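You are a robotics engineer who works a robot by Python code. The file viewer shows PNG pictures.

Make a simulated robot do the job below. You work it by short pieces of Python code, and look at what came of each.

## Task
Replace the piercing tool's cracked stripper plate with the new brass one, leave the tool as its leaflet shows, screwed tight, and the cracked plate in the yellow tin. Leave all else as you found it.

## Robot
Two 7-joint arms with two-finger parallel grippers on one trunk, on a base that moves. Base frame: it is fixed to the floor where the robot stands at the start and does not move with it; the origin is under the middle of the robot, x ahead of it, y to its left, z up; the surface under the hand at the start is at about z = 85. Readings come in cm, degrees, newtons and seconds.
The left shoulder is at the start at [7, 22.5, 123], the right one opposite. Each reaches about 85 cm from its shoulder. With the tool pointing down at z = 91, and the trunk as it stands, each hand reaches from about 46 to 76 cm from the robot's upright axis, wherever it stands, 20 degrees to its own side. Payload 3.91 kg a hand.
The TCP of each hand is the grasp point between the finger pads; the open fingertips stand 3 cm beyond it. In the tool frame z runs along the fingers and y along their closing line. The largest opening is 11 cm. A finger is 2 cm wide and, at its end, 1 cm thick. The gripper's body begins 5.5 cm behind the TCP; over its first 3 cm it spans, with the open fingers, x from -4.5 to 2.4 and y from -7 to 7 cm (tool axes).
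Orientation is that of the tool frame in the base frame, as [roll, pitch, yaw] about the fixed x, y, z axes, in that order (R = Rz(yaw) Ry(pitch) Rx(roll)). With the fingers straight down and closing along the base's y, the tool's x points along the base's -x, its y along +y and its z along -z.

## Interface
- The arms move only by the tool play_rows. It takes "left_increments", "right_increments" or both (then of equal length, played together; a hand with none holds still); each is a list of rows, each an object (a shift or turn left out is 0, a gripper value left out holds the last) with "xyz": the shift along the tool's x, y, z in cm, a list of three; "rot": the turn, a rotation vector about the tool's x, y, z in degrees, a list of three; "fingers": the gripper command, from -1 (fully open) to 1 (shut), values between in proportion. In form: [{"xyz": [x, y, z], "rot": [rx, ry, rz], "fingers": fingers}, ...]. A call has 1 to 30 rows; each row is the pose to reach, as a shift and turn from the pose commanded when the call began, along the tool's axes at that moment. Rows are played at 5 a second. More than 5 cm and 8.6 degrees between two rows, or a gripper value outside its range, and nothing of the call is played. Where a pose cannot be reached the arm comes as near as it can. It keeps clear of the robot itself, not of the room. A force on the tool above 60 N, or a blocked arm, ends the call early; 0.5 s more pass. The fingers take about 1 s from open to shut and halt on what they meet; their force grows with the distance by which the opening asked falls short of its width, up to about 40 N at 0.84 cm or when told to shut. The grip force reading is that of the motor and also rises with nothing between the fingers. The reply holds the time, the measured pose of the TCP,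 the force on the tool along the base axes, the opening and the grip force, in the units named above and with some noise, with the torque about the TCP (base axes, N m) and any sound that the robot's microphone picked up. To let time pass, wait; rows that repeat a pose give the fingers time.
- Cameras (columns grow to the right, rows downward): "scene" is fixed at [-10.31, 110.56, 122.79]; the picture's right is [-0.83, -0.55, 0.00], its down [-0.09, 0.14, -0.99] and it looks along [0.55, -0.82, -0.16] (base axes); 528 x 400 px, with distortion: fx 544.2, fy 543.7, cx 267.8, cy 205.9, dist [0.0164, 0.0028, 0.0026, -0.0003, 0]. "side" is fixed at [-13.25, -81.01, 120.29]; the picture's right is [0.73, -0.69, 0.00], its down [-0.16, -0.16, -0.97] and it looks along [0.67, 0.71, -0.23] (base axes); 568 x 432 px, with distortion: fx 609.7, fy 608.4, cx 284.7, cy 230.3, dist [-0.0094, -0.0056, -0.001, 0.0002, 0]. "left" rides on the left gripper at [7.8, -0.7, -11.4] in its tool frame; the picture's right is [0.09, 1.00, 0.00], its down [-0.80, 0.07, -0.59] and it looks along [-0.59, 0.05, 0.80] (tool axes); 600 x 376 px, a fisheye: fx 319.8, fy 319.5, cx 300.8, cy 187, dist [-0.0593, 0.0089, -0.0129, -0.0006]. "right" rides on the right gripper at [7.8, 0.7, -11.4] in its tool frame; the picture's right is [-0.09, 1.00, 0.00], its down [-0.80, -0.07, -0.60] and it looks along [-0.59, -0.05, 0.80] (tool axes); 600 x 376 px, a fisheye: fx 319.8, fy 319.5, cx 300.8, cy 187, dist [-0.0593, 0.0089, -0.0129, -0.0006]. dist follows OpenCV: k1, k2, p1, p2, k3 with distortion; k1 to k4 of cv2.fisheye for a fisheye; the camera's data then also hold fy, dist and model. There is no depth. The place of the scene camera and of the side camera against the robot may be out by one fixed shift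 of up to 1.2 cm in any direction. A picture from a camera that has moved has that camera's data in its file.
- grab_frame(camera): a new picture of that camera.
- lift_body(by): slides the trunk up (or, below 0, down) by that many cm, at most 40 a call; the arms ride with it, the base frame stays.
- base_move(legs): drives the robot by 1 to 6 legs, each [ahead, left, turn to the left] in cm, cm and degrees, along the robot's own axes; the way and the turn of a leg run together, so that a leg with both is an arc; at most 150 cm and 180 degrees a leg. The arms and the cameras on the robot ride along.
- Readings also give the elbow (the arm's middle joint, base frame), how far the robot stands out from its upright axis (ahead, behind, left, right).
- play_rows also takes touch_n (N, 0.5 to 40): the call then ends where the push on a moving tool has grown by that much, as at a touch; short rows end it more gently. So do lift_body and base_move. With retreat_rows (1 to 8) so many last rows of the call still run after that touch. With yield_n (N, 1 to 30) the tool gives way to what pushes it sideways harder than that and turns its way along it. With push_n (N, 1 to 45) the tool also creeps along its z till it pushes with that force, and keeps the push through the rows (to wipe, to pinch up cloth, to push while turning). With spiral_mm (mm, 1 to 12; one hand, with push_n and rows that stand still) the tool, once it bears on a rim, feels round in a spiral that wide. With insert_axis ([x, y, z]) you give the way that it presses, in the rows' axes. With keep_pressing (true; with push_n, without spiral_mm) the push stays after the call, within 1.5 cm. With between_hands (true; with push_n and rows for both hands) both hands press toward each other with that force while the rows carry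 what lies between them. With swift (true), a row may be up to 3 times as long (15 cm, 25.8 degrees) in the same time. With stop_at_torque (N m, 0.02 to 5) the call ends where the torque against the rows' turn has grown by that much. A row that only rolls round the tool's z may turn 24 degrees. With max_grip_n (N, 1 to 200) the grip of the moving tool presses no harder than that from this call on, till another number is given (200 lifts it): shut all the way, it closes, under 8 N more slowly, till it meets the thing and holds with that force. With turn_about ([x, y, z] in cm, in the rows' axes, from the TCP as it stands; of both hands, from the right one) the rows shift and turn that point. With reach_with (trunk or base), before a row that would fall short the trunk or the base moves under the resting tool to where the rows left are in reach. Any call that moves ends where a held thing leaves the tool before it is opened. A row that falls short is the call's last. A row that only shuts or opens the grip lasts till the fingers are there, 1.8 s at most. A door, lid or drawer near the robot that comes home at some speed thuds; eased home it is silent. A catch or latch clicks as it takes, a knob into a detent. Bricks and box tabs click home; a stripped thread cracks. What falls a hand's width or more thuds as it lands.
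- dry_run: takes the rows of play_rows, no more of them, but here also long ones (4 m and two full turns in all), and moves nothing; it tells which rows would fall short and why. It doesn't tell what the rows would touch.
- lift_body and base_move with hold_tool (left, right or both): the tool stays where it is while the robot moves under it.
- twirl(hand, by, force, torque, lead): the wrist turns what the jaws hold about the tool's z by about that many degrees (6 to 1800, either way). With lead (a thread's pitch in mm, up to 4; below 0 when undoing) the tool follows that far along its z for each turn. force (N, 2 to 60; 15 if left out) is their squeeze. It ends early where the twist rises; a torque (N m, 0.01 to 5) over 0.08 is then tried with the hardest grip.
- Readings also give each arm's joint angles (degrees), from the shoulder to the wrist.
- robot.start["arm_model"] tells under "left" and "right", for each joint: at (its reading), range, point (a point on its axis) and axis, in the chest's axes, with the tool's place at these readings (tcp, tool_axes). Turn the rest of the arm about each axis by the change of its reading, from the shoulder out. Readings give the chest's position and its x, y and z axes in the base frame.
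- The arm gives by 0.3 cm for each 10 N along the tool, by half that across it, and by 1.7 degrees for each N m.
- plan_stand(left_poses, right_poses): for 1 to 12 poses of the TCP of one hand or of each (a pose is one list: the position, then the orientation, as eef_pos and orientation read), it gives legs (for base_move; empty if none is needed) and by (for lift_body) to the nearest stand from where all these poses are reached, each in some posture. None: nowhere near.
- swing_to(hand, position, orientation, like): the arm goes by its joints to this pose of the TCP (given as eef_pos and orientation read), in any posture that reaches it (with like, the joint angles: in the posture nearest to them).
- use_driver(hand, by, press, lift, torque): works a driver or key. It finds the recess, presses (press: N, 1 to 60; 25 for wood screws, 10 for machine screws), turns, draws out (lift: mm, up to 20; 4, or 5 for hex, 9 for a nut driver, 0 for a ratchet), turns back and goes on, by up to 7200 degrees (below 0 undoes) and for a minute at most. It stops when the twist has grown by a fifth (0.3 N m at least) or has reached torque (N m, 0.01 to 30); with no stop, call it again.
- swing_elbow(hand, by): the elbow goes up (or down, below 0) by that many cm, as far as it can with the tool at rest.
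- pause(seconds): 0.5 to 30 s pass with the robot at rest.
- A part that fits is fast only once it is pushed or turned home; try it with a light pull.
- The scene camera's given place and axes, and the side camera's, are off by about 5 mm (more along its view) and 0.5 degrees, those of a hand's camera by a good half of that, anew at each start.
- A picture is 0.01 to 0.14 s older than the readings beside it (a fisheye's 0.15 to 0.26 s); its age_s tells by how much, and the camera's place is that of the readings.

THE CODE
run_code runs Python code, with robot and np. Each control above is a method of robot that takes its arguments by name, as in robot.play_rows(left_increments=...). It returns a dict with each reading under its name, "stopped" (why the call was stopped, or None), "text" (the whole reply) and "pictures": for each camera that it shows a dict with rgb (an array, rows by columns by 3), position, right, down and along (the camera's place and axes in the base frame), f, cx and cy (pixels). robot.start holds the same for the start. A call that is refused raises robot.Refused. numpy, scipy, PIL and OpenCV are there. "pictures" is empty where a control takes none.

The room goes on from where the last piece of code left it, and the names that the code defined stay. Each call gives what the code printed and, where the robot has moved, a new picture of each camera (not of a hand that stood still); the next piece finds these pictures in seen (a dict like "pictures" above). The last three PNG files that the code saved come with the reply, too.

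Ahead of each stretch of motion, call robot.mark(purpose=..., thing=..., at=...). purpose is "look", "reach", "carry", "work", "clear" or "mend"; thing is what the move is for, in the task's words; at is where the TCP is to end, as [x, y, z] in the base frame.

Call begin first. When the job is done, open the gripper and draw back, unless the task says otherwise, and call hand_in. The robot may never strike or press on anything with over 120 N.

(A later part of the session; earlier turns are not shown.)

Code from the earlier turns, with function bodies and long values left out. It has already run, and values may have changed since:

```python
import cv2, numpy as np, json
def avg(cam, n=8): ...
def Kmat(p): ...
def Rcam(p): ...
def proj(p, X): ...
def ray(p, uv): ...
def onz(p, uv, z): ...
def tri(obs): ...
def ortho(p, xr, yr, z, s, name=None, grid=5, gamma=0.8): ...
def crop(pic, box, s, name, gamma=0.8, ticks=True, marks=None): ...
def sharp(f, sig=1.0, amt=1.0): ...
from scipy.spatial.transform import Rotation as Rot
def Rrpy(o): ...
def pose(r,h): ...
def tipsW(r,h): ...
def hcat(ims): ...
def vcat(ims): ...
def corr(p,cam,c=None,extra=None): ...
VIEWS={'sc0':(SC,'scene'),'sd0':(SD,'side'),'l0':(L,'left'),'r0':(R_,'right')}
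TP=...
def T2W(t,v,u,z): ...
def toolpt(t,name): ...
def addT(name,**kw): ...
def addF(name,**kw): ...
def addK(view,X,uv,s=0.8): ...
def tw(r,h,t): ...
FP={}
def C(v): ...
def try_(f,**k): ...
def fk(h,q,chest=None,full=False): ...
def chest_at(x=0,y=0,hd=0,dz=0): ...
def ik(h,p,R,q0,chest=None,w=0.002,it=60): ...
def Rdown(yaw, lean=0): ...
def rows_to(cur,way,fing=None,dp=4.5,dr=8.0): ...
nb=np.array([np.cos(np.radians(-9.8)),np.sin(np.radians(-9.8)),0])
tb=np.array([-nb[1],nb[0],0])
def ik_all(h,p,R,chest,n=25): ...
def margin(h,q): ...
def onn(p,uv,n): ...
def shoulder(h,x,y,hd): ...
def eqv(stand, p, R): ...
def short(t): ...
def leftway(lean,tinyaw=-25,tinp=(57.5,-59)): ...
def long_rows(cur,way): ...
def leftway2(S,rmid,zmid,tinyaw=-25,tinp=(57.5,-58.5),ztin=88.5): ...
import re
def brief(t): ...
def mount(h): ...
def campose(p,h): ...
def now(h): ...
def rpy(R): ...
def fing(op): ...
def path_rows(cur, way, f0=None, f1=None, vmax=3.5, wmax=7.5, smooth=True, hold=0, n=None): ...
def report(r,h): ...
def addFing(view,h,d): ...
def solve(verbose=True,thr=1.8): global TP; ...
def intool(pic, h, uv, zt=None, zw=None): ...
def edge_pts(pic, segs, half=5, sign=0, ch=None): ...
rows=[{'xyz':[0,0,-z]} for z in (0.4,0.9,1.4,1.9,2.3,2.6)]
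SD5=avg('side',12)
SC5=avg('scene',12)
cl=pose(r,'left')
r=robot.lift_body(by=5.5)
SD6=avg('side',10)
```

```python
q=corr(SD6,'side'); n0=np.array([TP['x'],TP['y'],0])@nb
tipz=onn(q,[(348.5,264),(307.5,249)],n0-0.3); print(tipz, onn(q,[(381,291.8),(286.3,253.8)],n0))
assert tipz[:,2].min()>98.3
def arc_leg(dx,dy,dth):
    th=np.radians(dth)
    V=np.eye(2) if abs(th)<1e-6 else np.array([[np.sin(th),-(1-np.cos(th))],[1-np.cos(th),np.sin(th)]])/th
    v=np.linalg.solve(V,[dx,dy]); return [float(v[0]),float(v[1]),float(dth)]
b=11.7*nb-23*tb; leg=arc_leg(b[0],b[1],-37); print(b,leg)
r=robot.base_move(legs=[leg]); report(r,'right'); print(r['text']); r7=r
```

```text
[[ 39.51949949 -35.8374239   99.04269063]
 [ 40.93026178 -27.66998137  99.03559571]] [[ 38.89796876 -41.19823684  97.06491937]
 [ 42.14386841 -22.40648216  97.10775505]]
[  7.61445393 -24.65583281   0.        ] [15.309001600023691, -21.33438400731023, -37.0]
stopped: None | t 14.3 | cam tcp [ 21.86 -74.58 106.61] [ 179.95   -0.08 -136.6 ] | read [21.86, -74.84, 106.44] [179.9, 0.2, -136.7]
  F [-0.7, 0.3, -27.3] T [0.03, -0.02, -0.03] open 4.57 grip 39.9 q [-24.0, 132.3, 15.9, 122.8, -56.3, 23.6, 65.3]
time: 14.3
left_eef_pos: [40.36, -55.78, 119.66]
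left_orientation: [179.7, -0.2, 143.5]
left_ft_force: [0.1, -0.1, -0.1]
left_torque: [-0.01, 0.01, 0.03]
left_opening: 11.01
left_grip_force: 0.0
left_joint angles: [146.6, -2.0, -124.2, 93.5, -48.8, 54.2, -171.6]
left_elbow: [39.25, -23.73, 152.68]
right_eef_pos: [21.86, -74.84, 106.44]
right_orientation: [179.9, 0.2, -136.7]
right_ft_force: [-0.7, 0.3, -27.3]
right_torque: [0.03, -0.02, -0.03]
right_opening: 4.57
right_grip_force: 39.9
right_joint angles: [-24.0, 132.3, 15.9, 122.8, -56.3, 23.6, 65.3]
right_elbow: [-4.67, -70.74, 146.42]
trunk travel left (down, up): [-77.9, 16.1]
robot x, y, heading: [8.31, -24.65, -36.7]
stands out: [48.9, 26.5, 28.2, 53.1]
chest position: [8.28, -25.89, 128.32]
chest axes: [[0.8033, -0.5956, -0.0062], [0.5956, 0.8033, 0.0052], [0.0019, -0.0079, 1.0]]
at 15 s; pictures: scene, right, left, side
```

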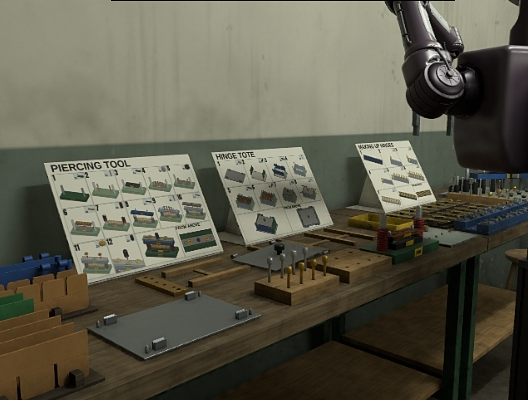

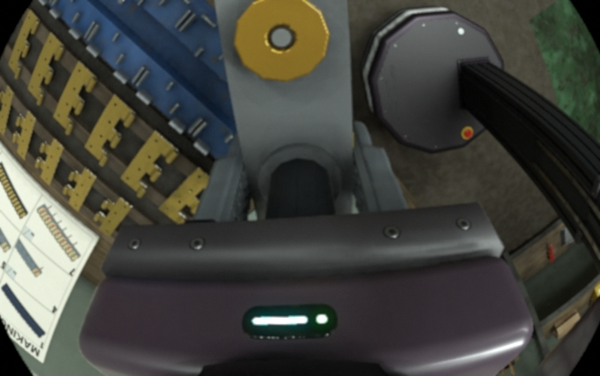

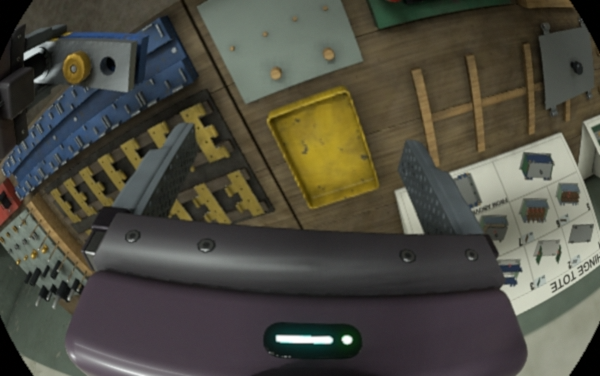

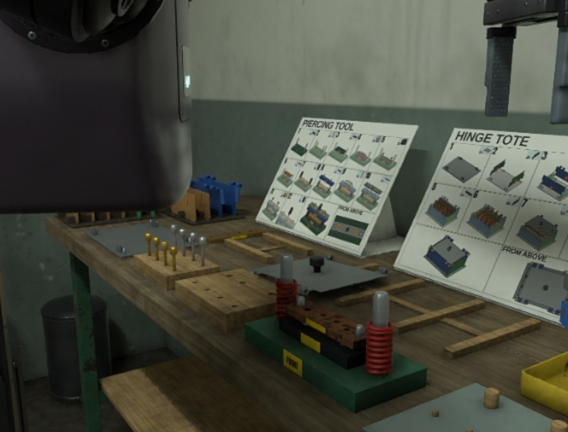

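```python
L7=avg('left',6); VIEWS['l7']=(L7,'left')
ortho(corr(L7,'left'),(40,76),(-76,-40),87.9,25,'a.png',grid=2)
cl=pose(r,'left'); S=(8.0,-25.3,-36.6,5.5)
for ty in (-10,-15,-25):
    way=leftway2(S,51,96,tinyaw=ty,tinp=(58,-60),ztin=88.4)
    print(ty,brief(try_(robot.dry_run,left_increments=long_rows(cl,way))))
```

```text
-10 every row is in reach
-15 every row is in reach
-25 every row is in reach
at 15 s; pictures: scene, side, a.png
```

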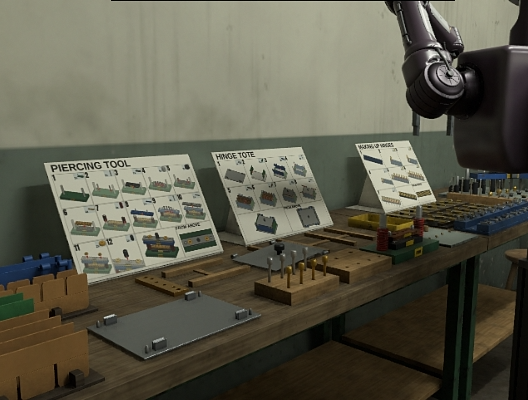

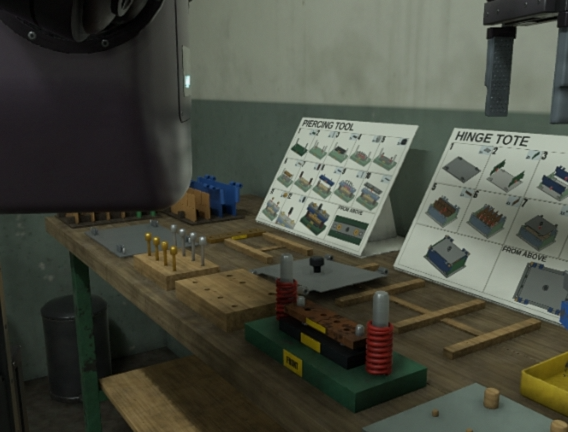

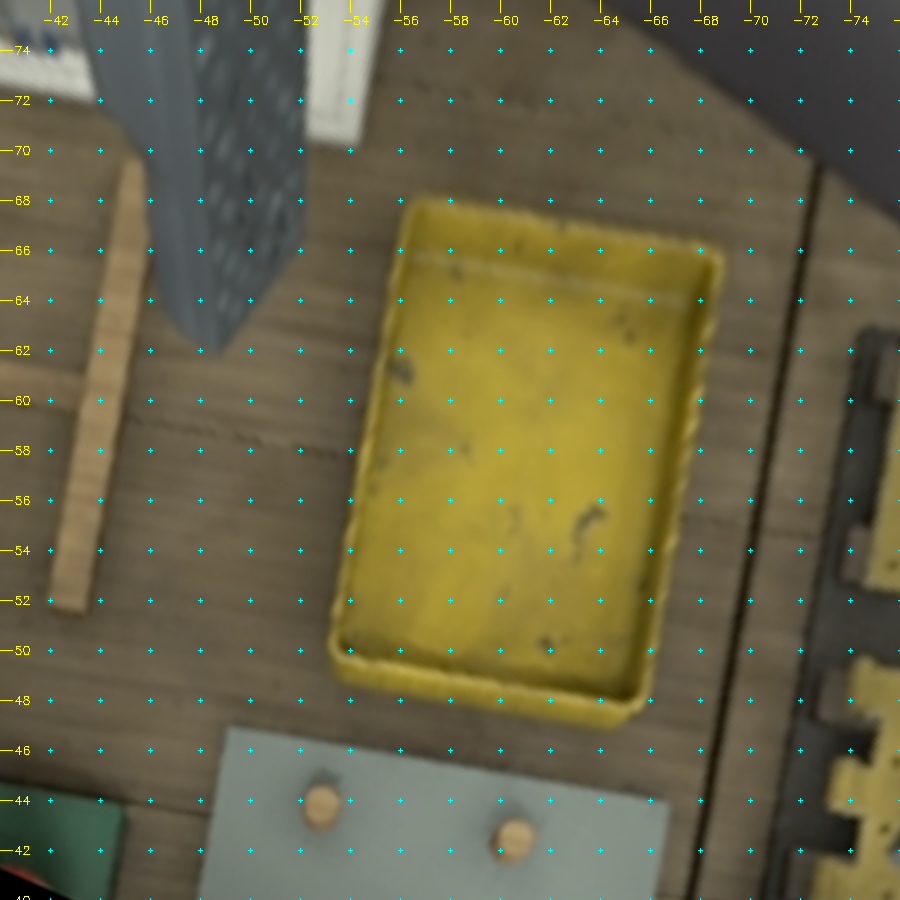

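```python
yawT=270+TP['yaw']
way=[([40.4,-34,107],Rdown(yawT-12)),([TP['x'],TP['y'],103],Rdown(yawT)),([TP['x'],TP['y'],99.5],Rdown(yawT))]
rows=path_rows(cl,way,f0=-1,f1=fing(6.4),vmax=3.5,wmax=7.6)
t_=brief(try_(robot.dry_run,left_increments=rows)); print(len(rows),t_); assert 'every row' in t_
robot.mark(purpose='reach',thing='cracked stripper plate',at=[TP['x'],TP['y'],92.6])
r=robot.play_rows(left_increments=rows); report(r,'left'); r8=r
L8=avg('left',8); SD8=avg('side',8); VIEWS['l8']=(L8,'left')
names=['dowL','dowR','pilL','pilR','str_FL','str_BL','str_FR','str_BR','die_FL','die_BL','die_FR','die_BR','base_FL','base_BL']
m=proj(C('l8'),[toolpt(TP,n) for n in names]); print(dict(zip(names,np.round(m,1).tolist())))
crop(L8,(200,0,400,115),6,'a.png',gamma=0.7,marks=m)
crop(L8,(200,110,400,235),6,'b.png',gamma=0.7,marks=m)
```

```text
18 every row is in reach
stopped: None | t 19.2 | cam tcp [ 40.87 -31.43  99.62] [179.96  -0.09 -99.58] | read [40.7, -31.26, 99.57] [180.0, 0.0, -99.6]
  F [-0.2, 0.3, 0.0] T [0.01, -0.01, 0.01] open 6.37 grip 0.0 q [118.4, 39.5, -125.1, 140.4, -63.3, 1.7, -58.4]
   ["left joints allow a turn about the tool's z of: [110.0, -230.0]"]
{'dowL': [296.3, 183.7], 'dowR': [314.3, 13.3], 'pilL': [291.6, 267.9], 'pilR': [327.7, -49.8], 'str_FL': [319.8, 187.9], 'str_BL': [270.5, 184.3], 'str_FR': [346.9, -1.2], 'str_BR': [283.3, -7.7], 'die_FL': [327.8, 175.8], 'die_BL': [262.9, 171.0], 'die_FR': [354.4, -0.5], 'die_BR': [273.1, -8.6], 'base_FL': [347.5, 208.7], 'base_BL': [235.4, 200.9]}
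at 19 s; pictures: scene, left, side, a.png, b.png
```

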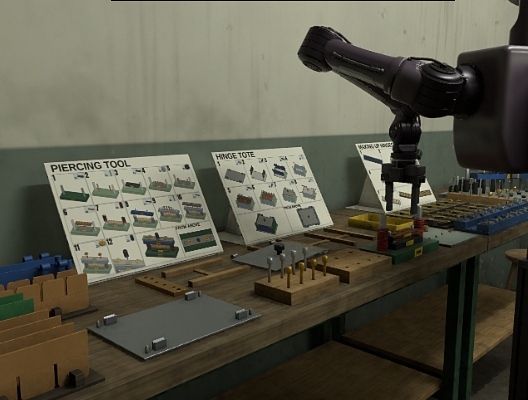

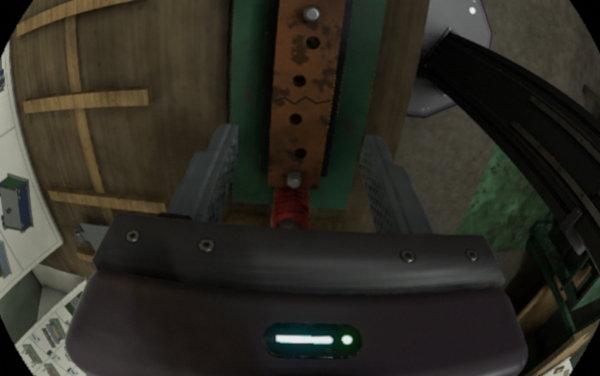

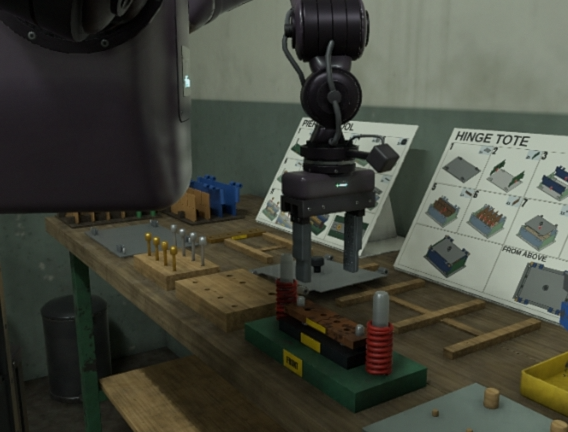

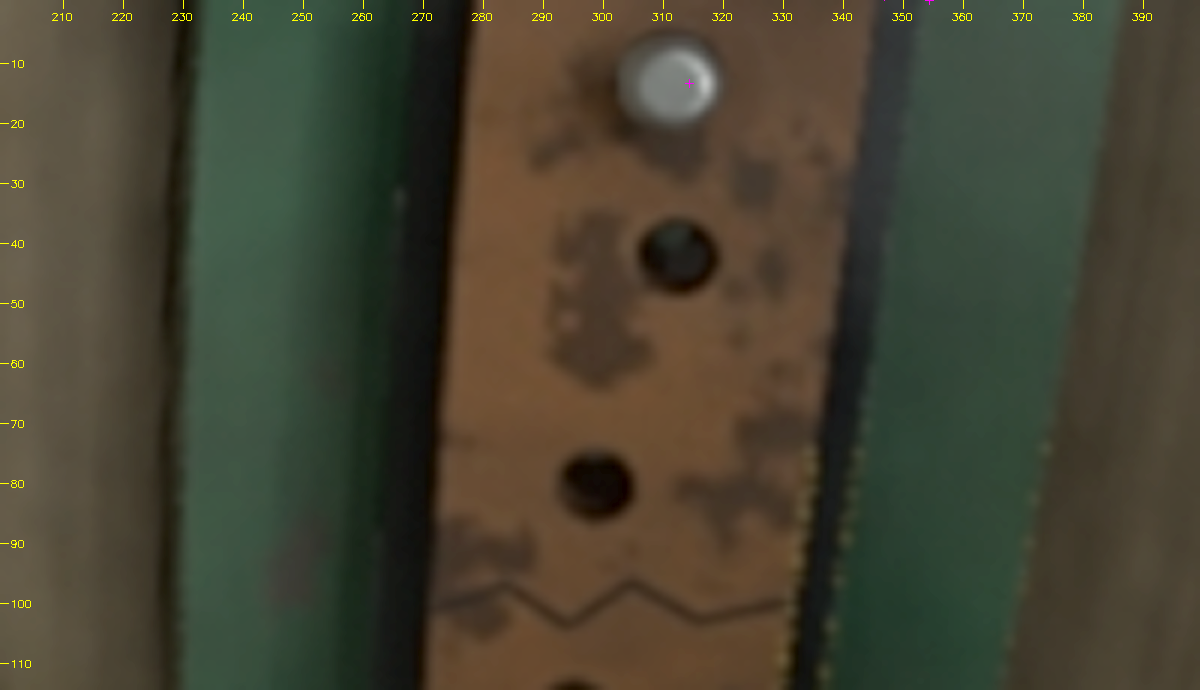

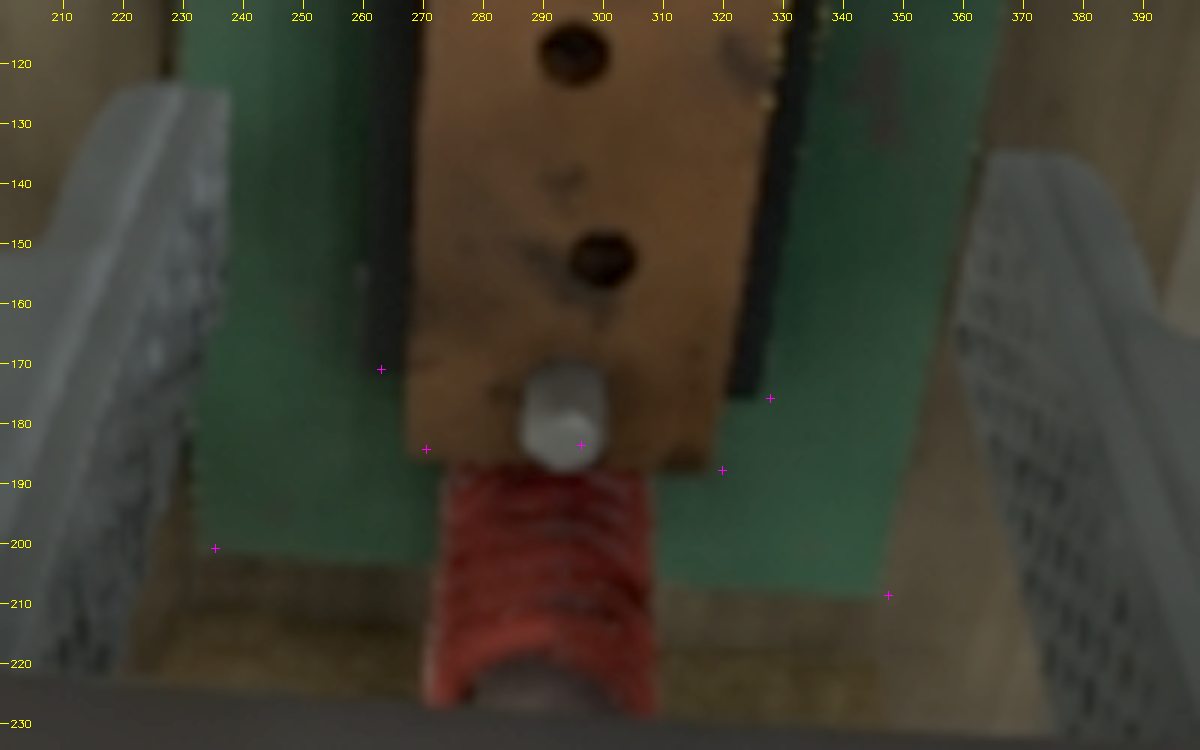

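```python
addT('dowR',l8=(311,13.2)); addT('dowL',l8=(293.5,182.7)); addT('str_FL',l8=(318,189)); addT('str_BL',l8=(267,185.8)); addT('die_FL',l8=(325.5,176)); addT('die_BL',l8=(260,171.5)); addT('base_FL',l8=(346,209)); addT('base_BL',l8=(232.5,201.3))
addFing('l8','left',{(1,-3.185,3):(238,125),(-1,-3.185,3):(237.7,158),(1,3.185,3):(364.7,134.7),(-1,3.185,3):(358.5,165.5)})
VIEWS['sd6']=(SD6,'side')
addF('h1',l8=(312.6,42.2),sd6=(346.5,329.2)); addF('h2',l8=(299,80.3),sd6=(336.3,321.2)); addF('h3',l8=(295.3,118.5),sd6=(323,314.4)); addF('h4',l8=(300,152.5),sd6=(307.2,308.9))
VSIG=[0.15,0.1]
solve()
print({k:np.round(FP[k],2) for k in('h1','h2','h3','h4')})
p,R=campose(L8,'left'); dz=C('l8')['position'][2]-corr(L8,'left')['position'][2]; print(dz)
print('dowels',intool(L8,'left',[(311,13.2),(293.5,182.7)],zw=TP['zdow']-dz))
print('holes',intool(L8,'left',[(312.6,42.2),(299,80.3),(295.3,118.5),(300,152.5)],zw=TP['zst']-dz))
eL=edge_pts(L8,[(277.5,10),(274.5,50),(272,90),(269.5,130),(267.5,170)],sign=1,ch=[1,0,-1]); eR=edge_pts(L8,[(344,10),(339,50),(326,140),(321,170)],sign=-1,ch=[1,0,-1])
print(intool(L8,'left',eL,zw=TP['zst']-dz),intool(L8,'left',eR,zw=TP['zst']-dz),intool(L8,'left',[(318,189),(267,185.8)],zw=TP['zst']-dz))
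print('fingers',intool(L8,'left',[(238,125),(237.7,158),(364.7,134.7),(358.5,165.5)],zt=3))
```

```text
scene [-0.36  0.15 -0.64 -0.22 -0.01 -0.21]
side [-0.03  0.66  0.3  -0.24 -0.19  0.31]
left [ 0.   -0.23  0.07 -0.11  0.15  0.09]
right [ 0.    0.09 -0.32  0.02  0.1   0.09]
{'x': 40.59, 'y': -31.69, 'yaw': -9.8, 'z0': 85.01, 'zb': 87.39, 'bl': 11.94, 'bw': 5.46, 'gl': 11.97, 'gw': 2.26, 'zg': 97.08, 'zgb': 95.91, 'zbt': 94.98, 'zbb': 93.42, 'nut': 6.39, 'zn': 98.59, 'zs': 101.34, 'pil': 9.56, 'zp': 97.03, 'dl': 7.26, 'dw': 2.73, 'zd': 88.89, 'sl': 7.29, 'sw': 1.99, 'zsb': 89.78, 'zst': 90.72, 'dow': 6.05, 'zdow': 91.89}
{'l0': [-0.07, 0.03, 0.16], 'r0': [0.01, 0.16, 0.11], 'r1': [0.15, 0.01, 0.09], 'l7': [-0.0, -0.0, 0.0], 'l8': [-0.15, 0.06, -0.08]}
rms 0.4788332173105788
[]
{'h1': array([ 39.57, -35.63,  90.76]), 'h2': array([ 40.61, -33.09,  90.76]), 'h3': array([ 41.09, -30.35,  90.78]), 'h4': array([ 40.99, -27.63,  90.81])}
-0.0751807560231299
dowels [[ 6.38438642  0.08713599  7.66233575]
 [-5.6830785   0.02680512  7.64323435]]
holes [[ 4.36552526  0.4191722   8.8345628 ]
 [ 1.68608358 -0.20067591  8.8298833 ]
 [-1.10961802 -0.21577452  8.82545722]
 [-3.79283491  0.33922845  8.82162077]]
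[[ 6.34219849 -1.8968273   8.83601083]
 [ 3.65345594 -1.9104521   8.83175473]
 [ 0.87041126 -1.9117066   8.82735865]
 [-2.13551346 -1.96474901  8.82257314]
 [-5.51591833 -1.96080637  8.81723742]] [[ 6.75327566  2.12603967  8.83956719]
 [ 4.02820666  2.099655    8.8352445 ]
 [-2.59722908  2.07552562  8.8247637 ]
 [-5.17703136  2.06153167  8.82067938]] [[-6.97743769  2.03298357  8.81781542]
 [-7.00388765 -1.9718853   8.8148795 ]]
fingers [[ 0.9771044  -3.16941365  3.        ]
 [-0.96686019 -3.20947257  3.        ]
 [ 0.97973511  3.20656721  3.        ]
 [-0.89120738  3.2256252   3.        ]]
at 19 s; pictures: none, as the robot has not moved
```

```python
def rel(h,xyz,rot=(0,0,0),n=None,vmax=2.2,f=None,hold=0):
    I=(np.zeros(3),np.eye(3))
    return path_rows(I,[(np.array(xyz,float),Rot.from_rotvec(rot,degrees=True).as_matrix())],vmax=vmax,n=n,f1=f,hold=hold)
r=robot.play_rows(left_increments=rel('left',[0.30,0.07,6.65],[0,0,0.3],vmax=2.0)); report(r,'left'); r9=r
L9=avg('left',8); SD9=avg('side',8)
crop(L9,(200,0,400,235),5,'a.png',gamma=0.6)
crop(SD9,(260,240,410,390),7,'b.png',gamma=0.5)
```

```text
stopped: None | t 21.4 | cam tcp [ 40.65 -31.57  93.01] [-179.86   -0.09 -100.02] | read [40.63, -31.58, 93.02] [-179.9, 0.0, -100.1]
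  F [-0.1, -0.2, -0.1] T [-0.01, -0.03, -0.01] open 6.37 grip 0.1 q [103.1, 37.9, -125.5, 133.8, -62.6, -11.0, -63.6]
   ["left joints allow a turn about the tool's z of: [110.0, -240.0]"]
at 21 s; pictures: scene, left, side, a.png, b.png
```

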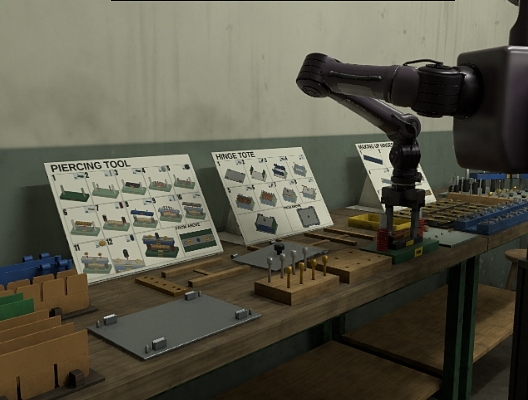

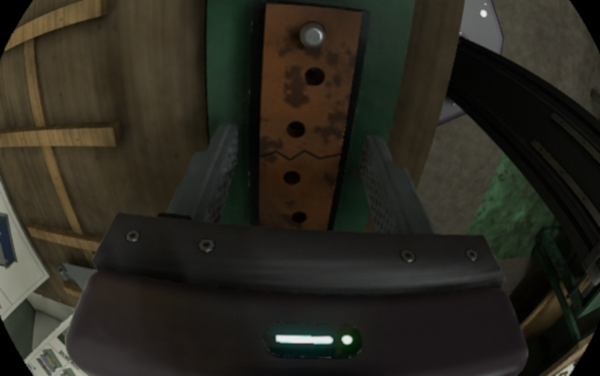

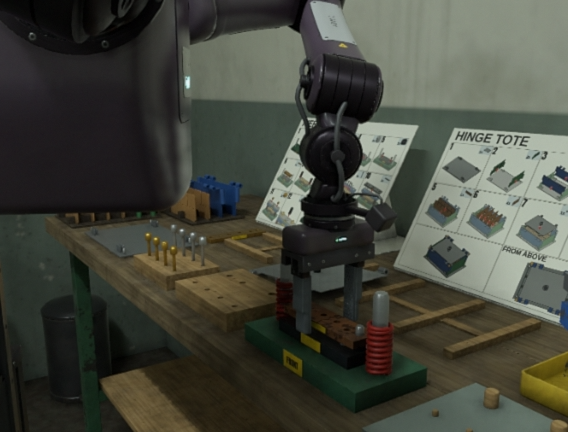

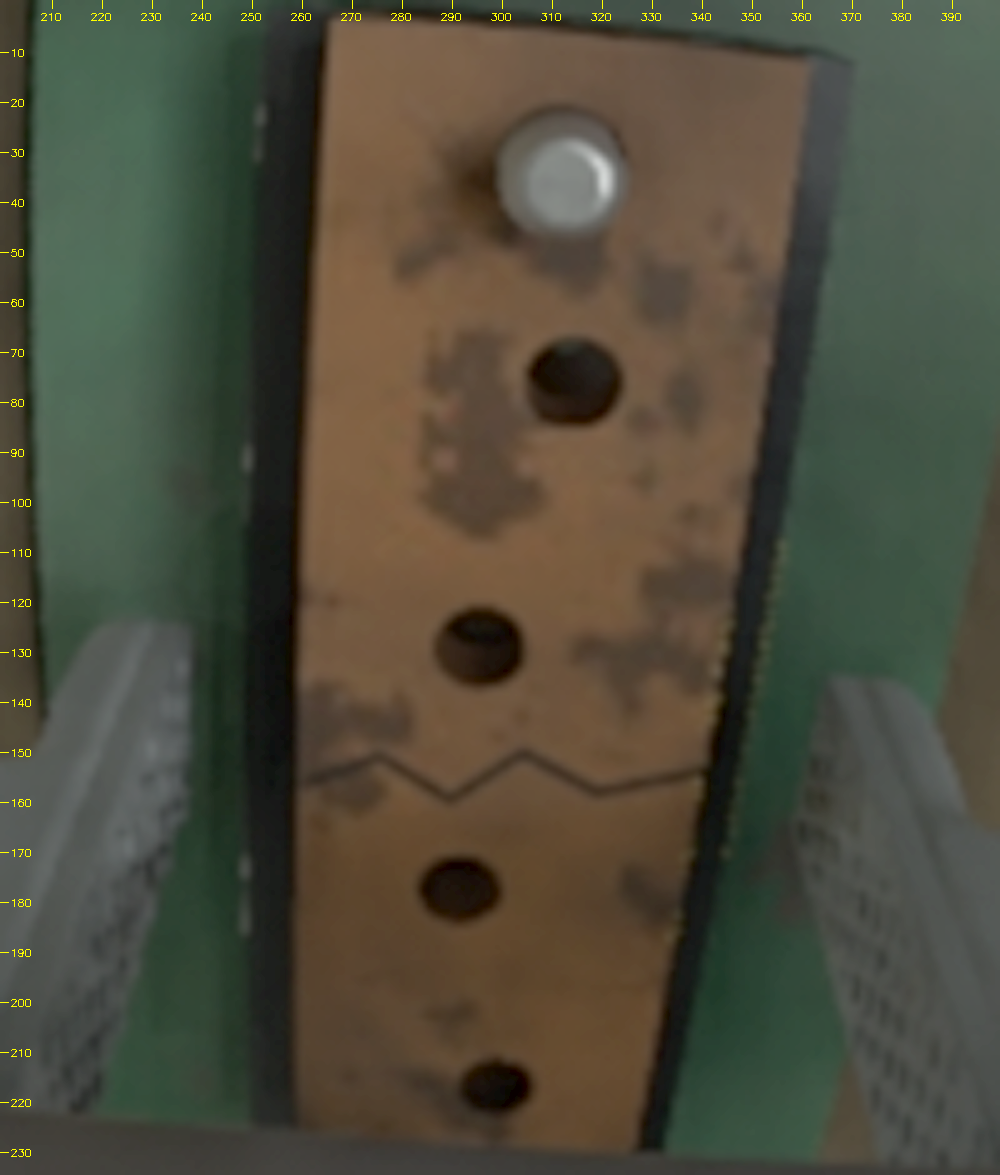

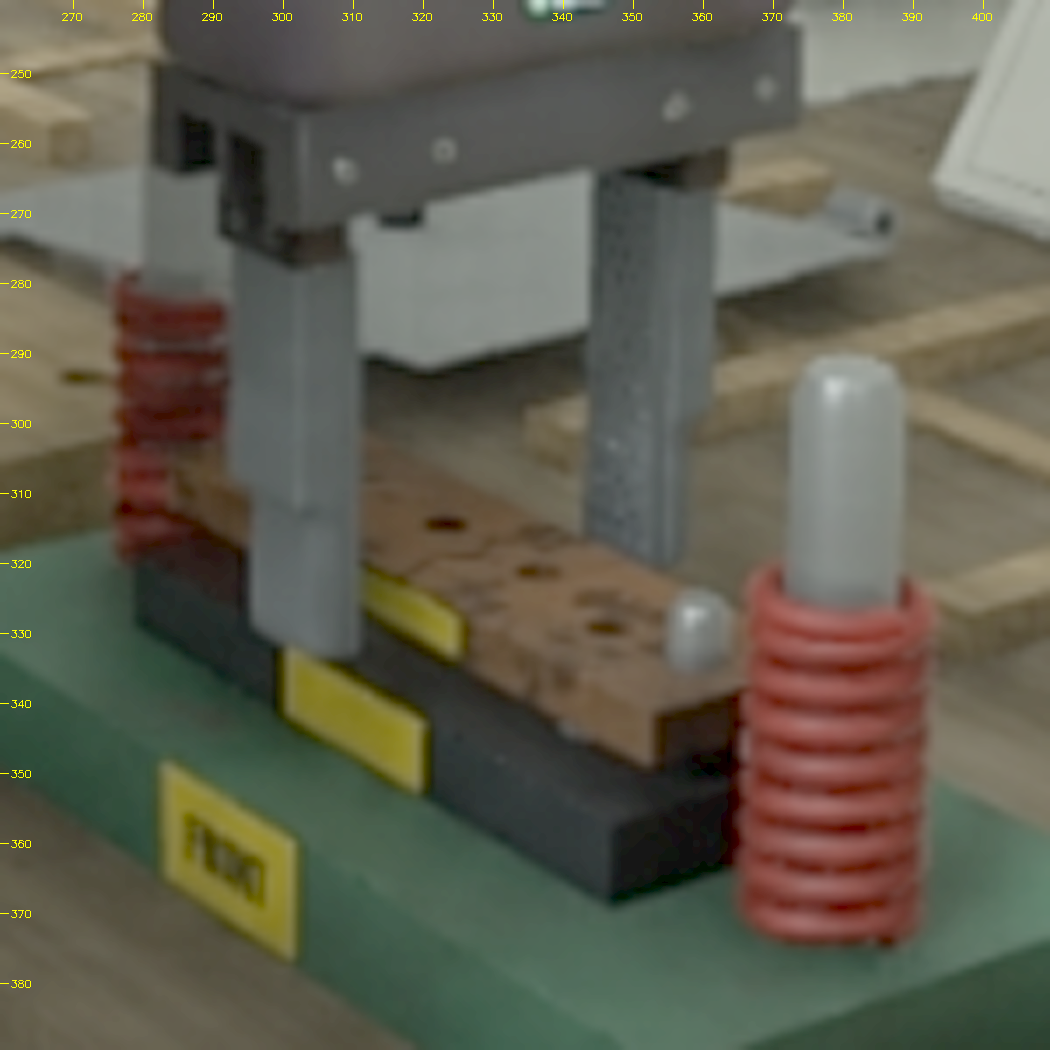

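```python
def blob(pic,uv,rad,dark=True,ch=(1,0,0)):
    g=pic['f32']@np.array(ch,float); x,y=uv
    for _ in range(3):
        x0,y0=int(round(x)),int(round(y)); r_=int(rad+4)
        ys,xs=np.mgrid[max(0,y0-r_):y0+r_+1,x0-r_:x0+r_+1]; w=g[ys,xs]; d=np.hypot(xs-x,ys-y)
        out=np.percentile(w[(d>rad+1.5)&(d<rad+4)],30); inn=np.percentile(w[d<rad*0.7],85)
        m=np.clip((out-w)/(out-inn),0,1); m=np.clip((m-0.25)/0.5,0,1)*(d<rad+2.5)
        x,y=(m*xs).sum()/m.sum(),(m*ys).sum()/m.sum()
    return np.array([x,y]),np.sqrt(m.sum()/np.pi)
H9=np.array([blob(L9,uv,rr)[0] for uv,rr in(((314.5,76),9),((295.7,129),8.5),((291.7,177.3),8),((299,216.8),7))]); print(H9)
H8=np.array([blob(L8,uv,rr)[0] for uv,rr in(((312.6,42.2),6.5),((299,80.3),6),((295.3,118.5),6),((300,152.5),5.5))]); print(H8)
for zt in (2.15,2.25,2.35):
    print(zt,np.round(intool(L9,'left',H9,zt=zt)[:,:2],3).tolist(), np.round(intool(L9,'left',[(265.3,2.7),(362,11.3)],zt=zt)[:,:2],3).tolist(),np.round(intool(L9,'left',[(312.7,36.3)],zt=zt-1.2)[:,:2],3).tolist())
print(np.round(intool(L8,'left',H8,zt=8.83)[:,:2],3).tolist())
eL=edge_pts(L9,[(265,10),(262.5,50),(260.5,90),(259,135),(258.7,180),(259,215)],sign=1,ch=[1,0,-1]); eR=edge_pts(L9,[(361,20),(356,60),(350.5,100),(333,205)],sign=-1,ch=[1,0,-1])
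print(intool(L9,'left',eL,zt=2.25)[:,:2].round(3).tolist(),intool(L9,'left',eR,zt=2.25)[:,:2].round(3).tolist())
```

```text
[[314.27026369  76.18695662]
 [295.70304345 129.0449752 ]
 [291.44999823 177.32809674]
 [298.12872312 217.70513383]]
[[312.50162274  42.40654233]
 [299.0690588   80.58406913]
 [295.33489697 118.76872125]
 [299.36406609 153.69879489]]
2.15 [[4.025, 0.274], [1.368, -0.313], [-1.383, -0.312], [-4.116, 0.255]] [[7.18, -2.025], [7.213, 1.931]] [[6.014, -0.037]]
2.25 [[3.996, 0.281], [1.319, -0.31], [-1.452, -0.309], [-4.206, 0.262]] [[7.174, -2.035], [7.208, 1.95]] [[5.998, -0.032]]
2.35 [[3.966, 0.288], [1.27, -0.307], [-1.522, -0.306], [-4.297, 0.269]] [[7.168, -2.045], [7.202, 1.97]] [[5.982, -0.027]]
[[4.352, 0.414], [1.667, -0.195], [-1.132, -0.212], [-3.903, 0.302]]
[[6.845, -2.026], [5.037, -2.022], [3.163, -2.02], [0.872, -2.022], [-1.763, -1.993], [-4.206, -1.989]] [[6.806, 1.942], [4.956, 1.95], [3.031, 1.959], [-3.117, 2.001]]
at 21 s; pictures: none, as the robot has not moved
```

```python
r=robot.play_rows(left_increments=[{'fingers':1}]); report(r,'left'); r10=r
L10=avg('left',8); POSE10=pose(r,'left')
assert 3.6<r['left_opening']<4.2
robot.mark(purpose='carry',thing='cracked stripper plate',at=[57.9,-60.5,88.6])
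r=robot.play_rows(left_increments=[{'xyz':[0,0,-z]} for z in (0.3,0.8,1.3,1.8,2.3,2.7)],touch_n=15); report(r,'left'); r11=r
L11=avg('left',8); SD11=avg('side',10); SC11=avg('scene',10); POSE11=pose(r,'left')
crop(L11,(200,0,400,235),5,'a.png',gamma=0.6)
crop(SD11,(260,240,410,390),7,'b.png',gamma=0.5)
```

```text
stopped: None | t 23.0 | cam tcp [ 40.68 -31.62  93.07] [-179.94    0.11  -99.93] | read [40.65, -31.56, 92.97] [-180.0, 0.1, -100.1]
  F [0.2, -0.1, 0.2] T [0.17, 0.0, 0.03] open 3.94 grip 40.2 q [103.0, 37.9, -125.5, 133.7, -62.7, -11.0, -63.6]
   ["left joints allow a turn about the tool's z of: [110.0, -240.0]"]
stopped: None | t 24.7 | cam tcp [ 40.48 -31.55  95.55] [-179.98   -0.28 -100.07] | read [40.61, -31.52, 95.53] [-180.0, -0.2, -100.1]
  F [0.4, -0.1, -4.2] T [0.03, 0.01, 0.05] open 3.94 grip 39.8 q [106.5, 39.6, -122.9, 136.8, -65.2, -7.2, -61.6]
   ["left joints allow a turn about the tool's z of: [110.0, -230.0]"]
at 25 s; pictures: scene, left, side, a.png, b.png
```

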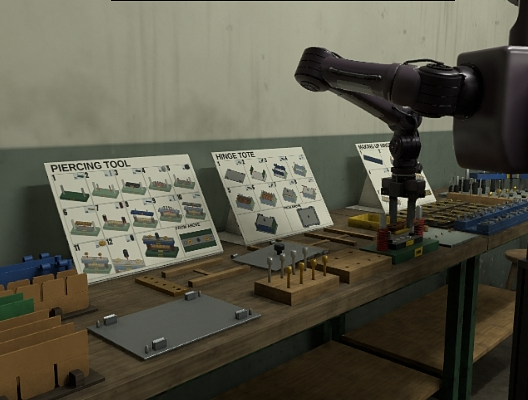

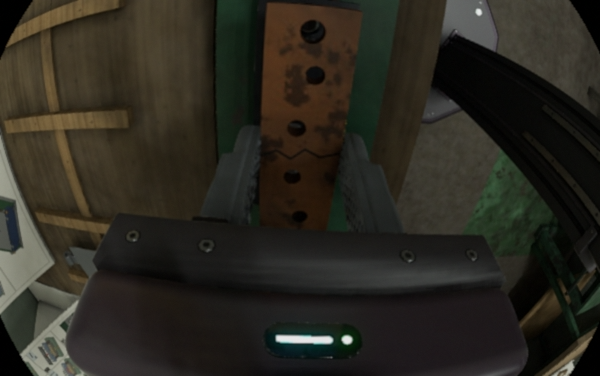

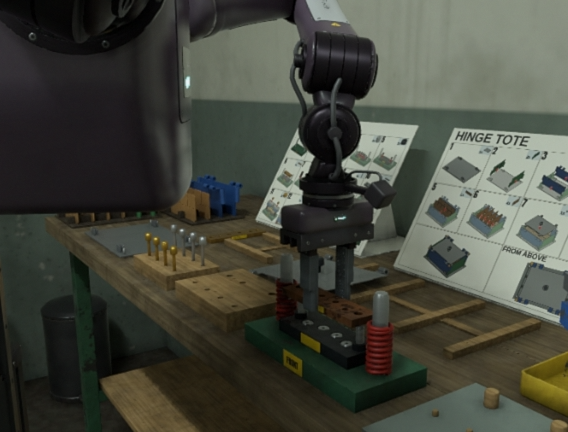

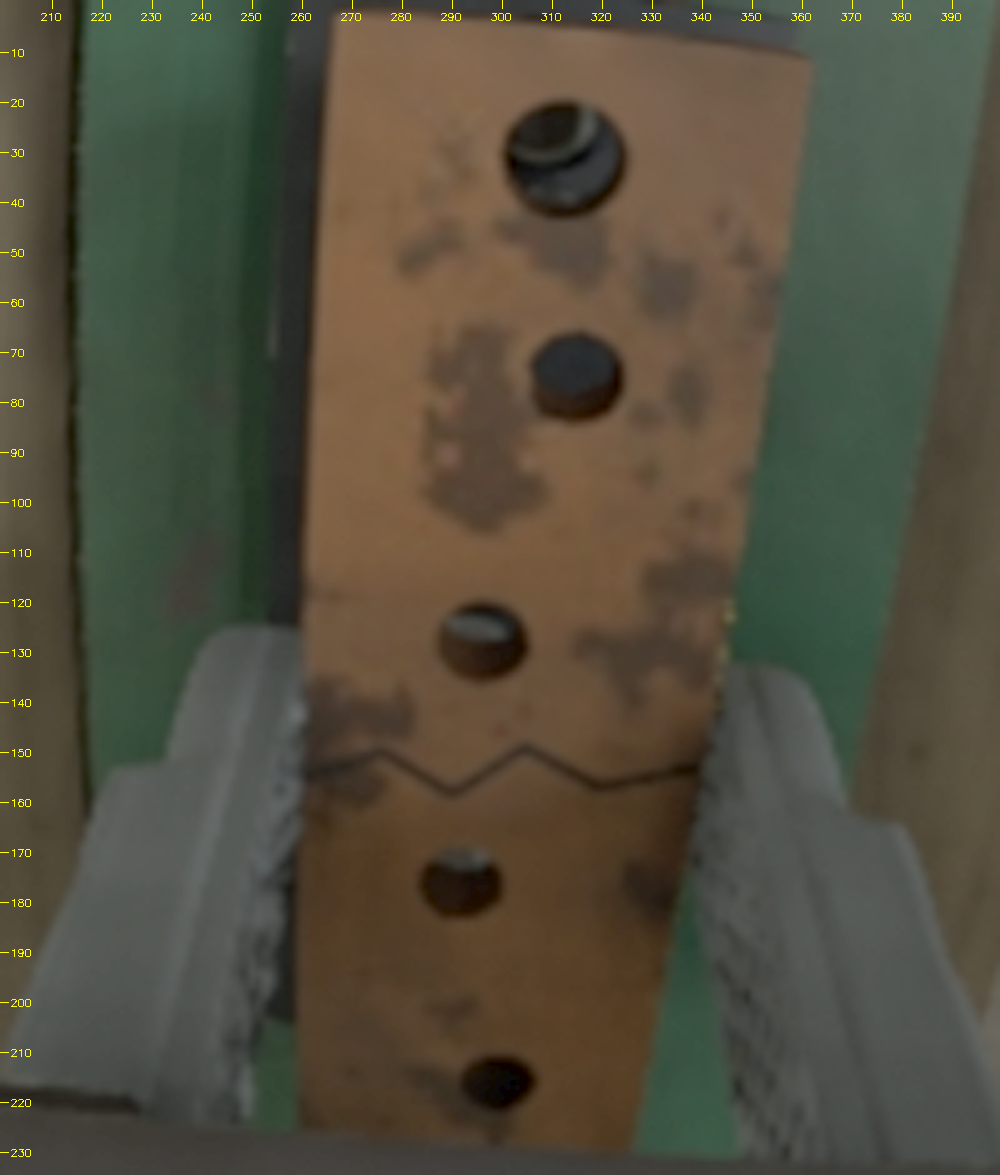

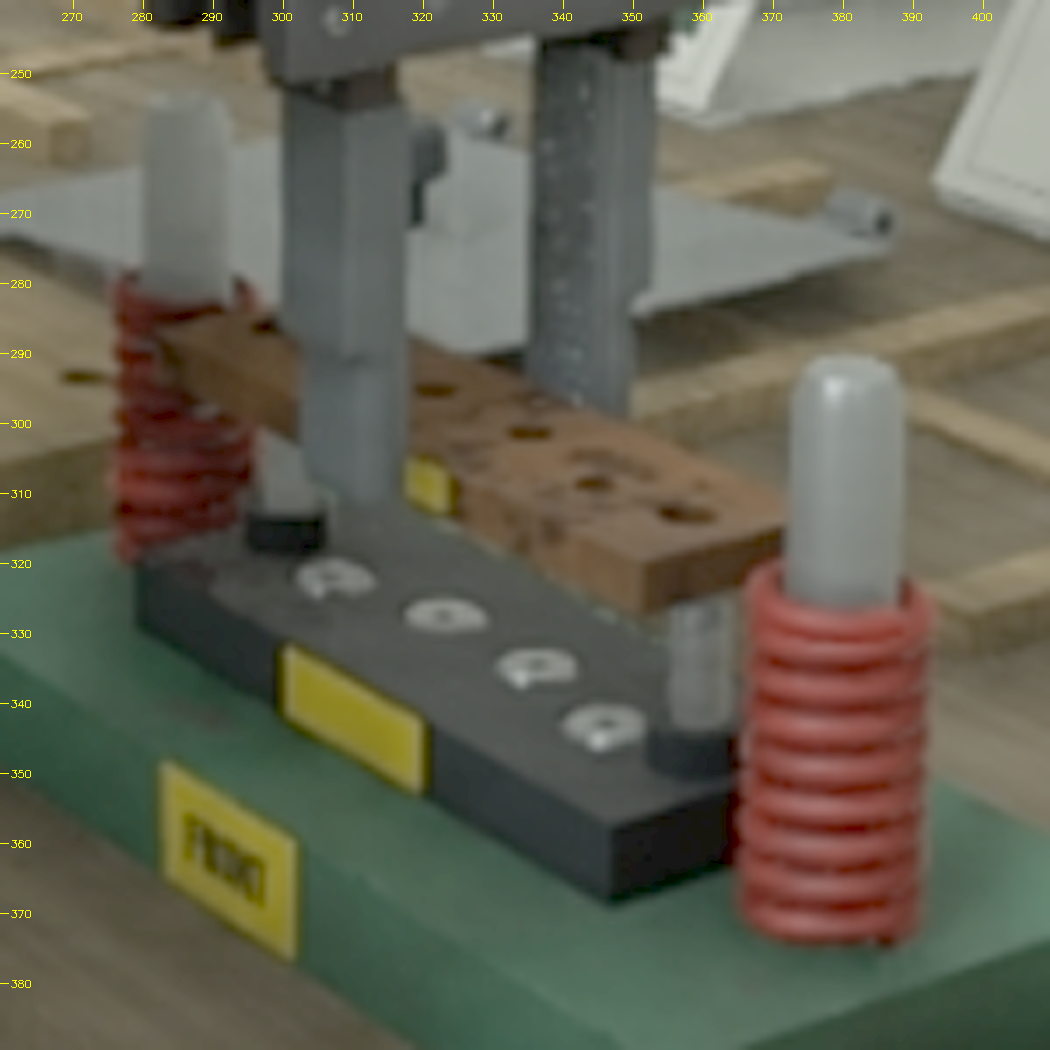

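```python
cl=pose(r,'left'); p0=cl[0]
way=[([p0[0],p0[1],102.5],cl[1]),([46,-40,104],Rdown(285)),([57.6,-60.3,96],Rdown(348)),([57.8,-60.6,90.5],Rdown(348))]
rows=path_rows(cl,way,vmax=3.4,wmax=7.4)
def show_rows(cur,rows):
    for w in rows:
        print(np.round(cur[0]+cur[1]@np.array(w['xyz']),1),rpy(cur[1]@Rot.from_rotvec(w['rot'],degrees=True).as_matrix())[2],w.get('fingers'))
show_rows(cl,rows)
t_=brief(try_(robot.dry_run,left_increments=rows)); print(len(rows),t_); assert 'every row' in t_
r=robot.play_rows(left_increments=rows); report(r,'left'); r12=r
```

```text
[ 40.6 -31.5  97.4] -100.1 None
[ 40.7 -31.6 100.6] -99.91 None
[ 41.4 -32.7 102.6] -96.6 None
[ 42.8 -35.  103.1] -89.69 None
[ 44.4 -37.5 103.5] -82.49 None
[ 45.9 -39.9 103.8] -75.29 None
[ 47.3 -42.2 103.1] -68.08 None
[ 48.6 -44.6 102.2] -60.88 None
[ 49.9 -46.9 101.3] -53.67 None
[ 51.3 -49.2 100.4] -46.47 None
[ 52.6 -51.5  99.5] -39.27 None
[ 53.9 -53.8  98.5] -32.06 None
[ 55.2 -56.2  97.6] -24.86 None
[ 56.5 -58.5  96.7] -17.72 None
[ 57.5 -60.1  95.1] -12.7 None
[ 57.7 -60.5  92. ] -12.0 None
[ 57.8 -60.6  90.5] -12.0 None
17 every row is in reach
stopped: None | t 28.9 | cam tcp [ 57.83 -60.81  90.57] [179.95   0.1  -11.93] | read [57.68, -60.61, 90.43] [180.0, 0.1, -12.0]
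  F [-0.3, -0.6, -4.5] T [0.01, 0.0, 0.0] open 3.94 grip 39.8 q [85.8, -11.0, -121.3, 31.2, -68.9, 23.3, -17.7]
   ["left joints allow a turn about the tool's z of: [180.0, -90.0]"]
at 29 s; pictures: scene, left, side
```

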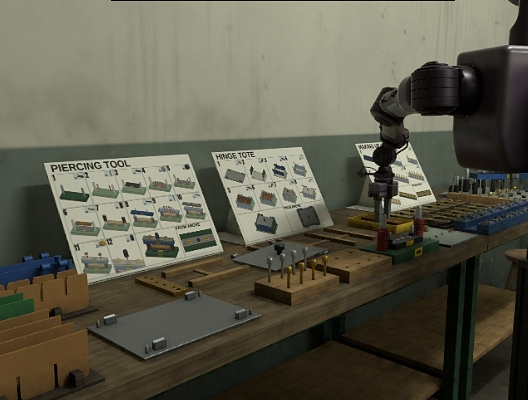

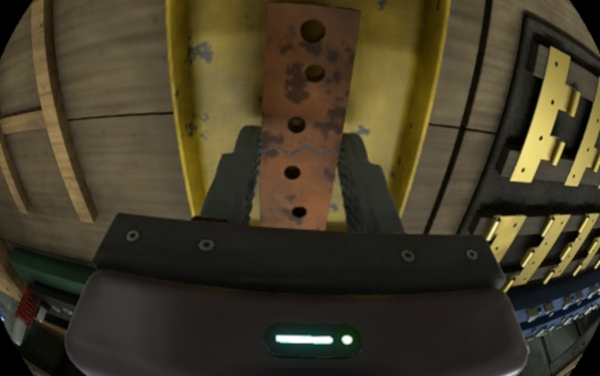

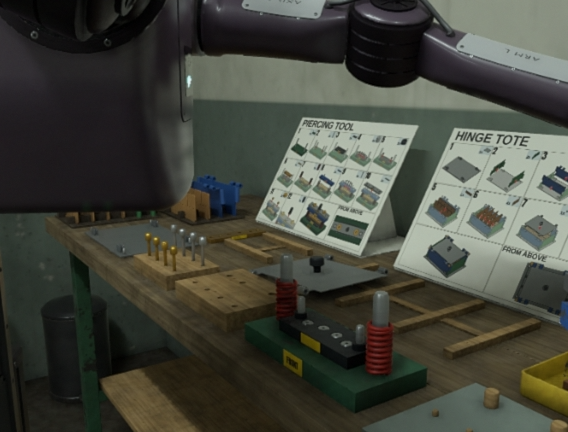

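```python
rows=[{'xyz':[0,0,z]} for z in (0.5,1.0,1.4,1.7,1.9,2.1,2.3,2.5)]
print(brief(try_(robot.dry_run,left_increments=rows)))
r=robot.play_rows(left_increments=rows,touch_n=4); report(r,'left'); r13=r
```

```text
every row is in reach
stopped: stopped in row 6 (left hand): the force on the tool changed by as much as was asked; the commanded pose now lies on the row's line, as far along as the tool got | t 30.6 | cam tcp [ 57.88 -60.97  88.96] [-179.95    0.06  -11.95] | read [57.85, -60.85, 88.9] [180.0, 0.2, -12.1]
  F [0.2, -0.1, -4.0] T [-0.02, 0.03, 0.0] open 3.94 grip 40.3 q [83.2, -13.8, -125.5, 26.2, -66.7, 26.5, -17.8]
   ["left joints allow a turn about the tool's z of: [170.0, -30.0]", "stopped in row 6 (left hand): the force on the tool changed by as much as was asked; the commanded pose now lies on the row's line, as far along as the tool got"]
at 31 s; pictures: scene, left, side
```

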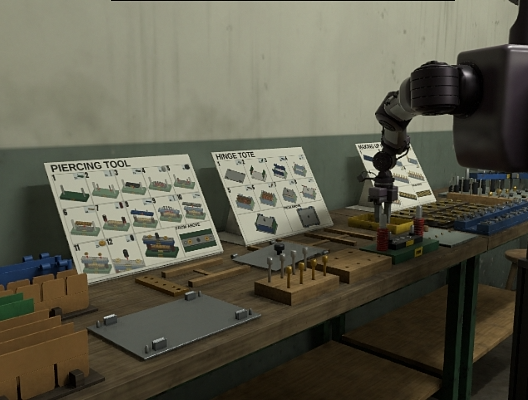

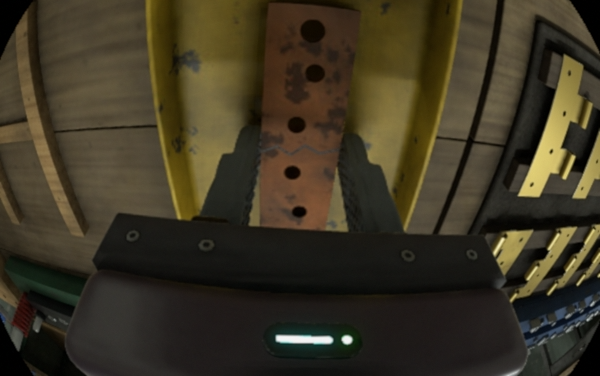

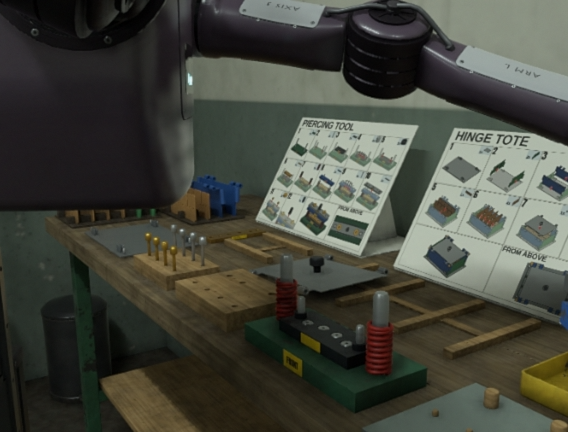

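```python
a,e=tri([(C('sc0'),(44,163)),(corr(SD6,'side'),(302.5,117.5))]); print(a,a@nb,a@tb,e)
a,e=tri([(C('sc0'),(188,154)),(corr(SD6,'side'),(418.5,125))]); print(a,a@nb,a@tb,e)
a,e=tri([(C('sc0'),(211,151.5)),(corr(SD6,'side'),(453,127))]); print(a,a@nb,a@tb,e)
for pnt in ([80.57,-3.23,0],[86.1,26.8,0],[72.7,-54.5,0]): print(np.array(pnt)@nb)
print('knob',tri([(C('l0'),(275.5,189.5)),(corr(SD6,'side'),(316.5,258))]))
print('pins',tri([(C('l0'),(398.3,114)),(corr(SD6,'side'),(202,237))]))
BR=onz(C('sc0'),[(173.7,292.3),(135,278.3),(149,274.3),(188.8,288.7)],85.9); print(BR,BR.mean(0))
cl=pose(r,'left'); ch=(np.array(r['chest position']),np.array(r['chest axes']).T); sh=ch[0]+ch[1]@np.array([6.61,22.8,0]); print(sh,sh@nb,sh@tb)
def pol(a,r_,z): return [sh[0]+r_*np.cos(np.radians(a)),sh[1]+r_*np.sin(np.radians(a)),z]
for rm in (44,47,50):
    way=[([cl[0][0],cl[0][1],94],cl[1]),(pol(-40,rm+4,97),Rdown(-15)),(pol(-15,rm,97),Rdown(-12)),(pol(10,rm+2,97),Rdown(-10)),([72.9,28.1,96.5],Rdown(-9)),([73.1,28.1,94.5],Rdown(-9)),([73.1,28.1,88.1],Rdown(-9)),([73.1,28.1,94],Rdown(-9)),
         (pol(15,rm+2,97),Rdown(-25)),(pol(-10,rm-8,101),Rdown(-60)),([40.6,-31.5,102.5],Rdown(260)),([40.6,-31.5,93],Rdown(260))]
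    print(rm,[round(np.array(w[0])@nb,1) for w in way],brief(try_(robot.dry_run,left_increments=long_rows(cl,way))))
```

```text
[102.59797437  34.9654916  111.37015089] 95.14939549517919 51.91842142560461 [array([-0. ,  0.1]), array([ 0. , -0.1])]
[ 95.46797476  -6.37760566 111.39592316] 95.16042544199227 9.96501317983662 [array([-0. , -0.1]), array([0. , 0.1])]
[ 94.28608355 -15.2780637  111.55369567] 95.51072301561983 0.9932624195055396 [array([-0. ,  0.3]), array([ 0.1, -0.5])]
79.94409106312108
80.28200548177881
80.9155719242985
knob (array([64.30520207, -6.80952548, 88.7994412 ]), [array([-0.6,  0.9]), array([-0.7,  0.5])])
pins (array([48.89417977,  6.79640922, 93.13361842]), [array([-0.2,  0.2]), array([-0.1,  0.1])])
[[66.50492605 31.09329508 85.9       ]
 [80.59711186 28.73910456 85.9       ]
 [80.25633614 24.75417731 85.9       ]
 [65.49041787 27.54621752 85.9       ]] [73.21219798 28.03319862 85.9       ]
[ 27.383975 -11.494472 128.520886] 28.940853579172416 -6.66573082777216
44 [67.4, 70.4, 72.8, 72.2, 67.1, 67.3, 67.3, 67.3, 70.7, 64.9, 45.4, 45.4] left row 10, 12 (row 10: joint 5 at its end; short by 12.1 cm and 20.0deg; alt)
47 [67.4, 73.0, 75.7, 75.0, 67.1, 67.3, 67.3, 67.3, 73.4, 67.9, 45.4, 45.4] every row is in reach
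50 [67.4, 75.6, 78.7, 77.9, 67.1, 67.3, 67.3, 67.3, 76.1, 70.9, 45.4, 45.4] every row is in reach
at 31 s; pictures: scene, side
```

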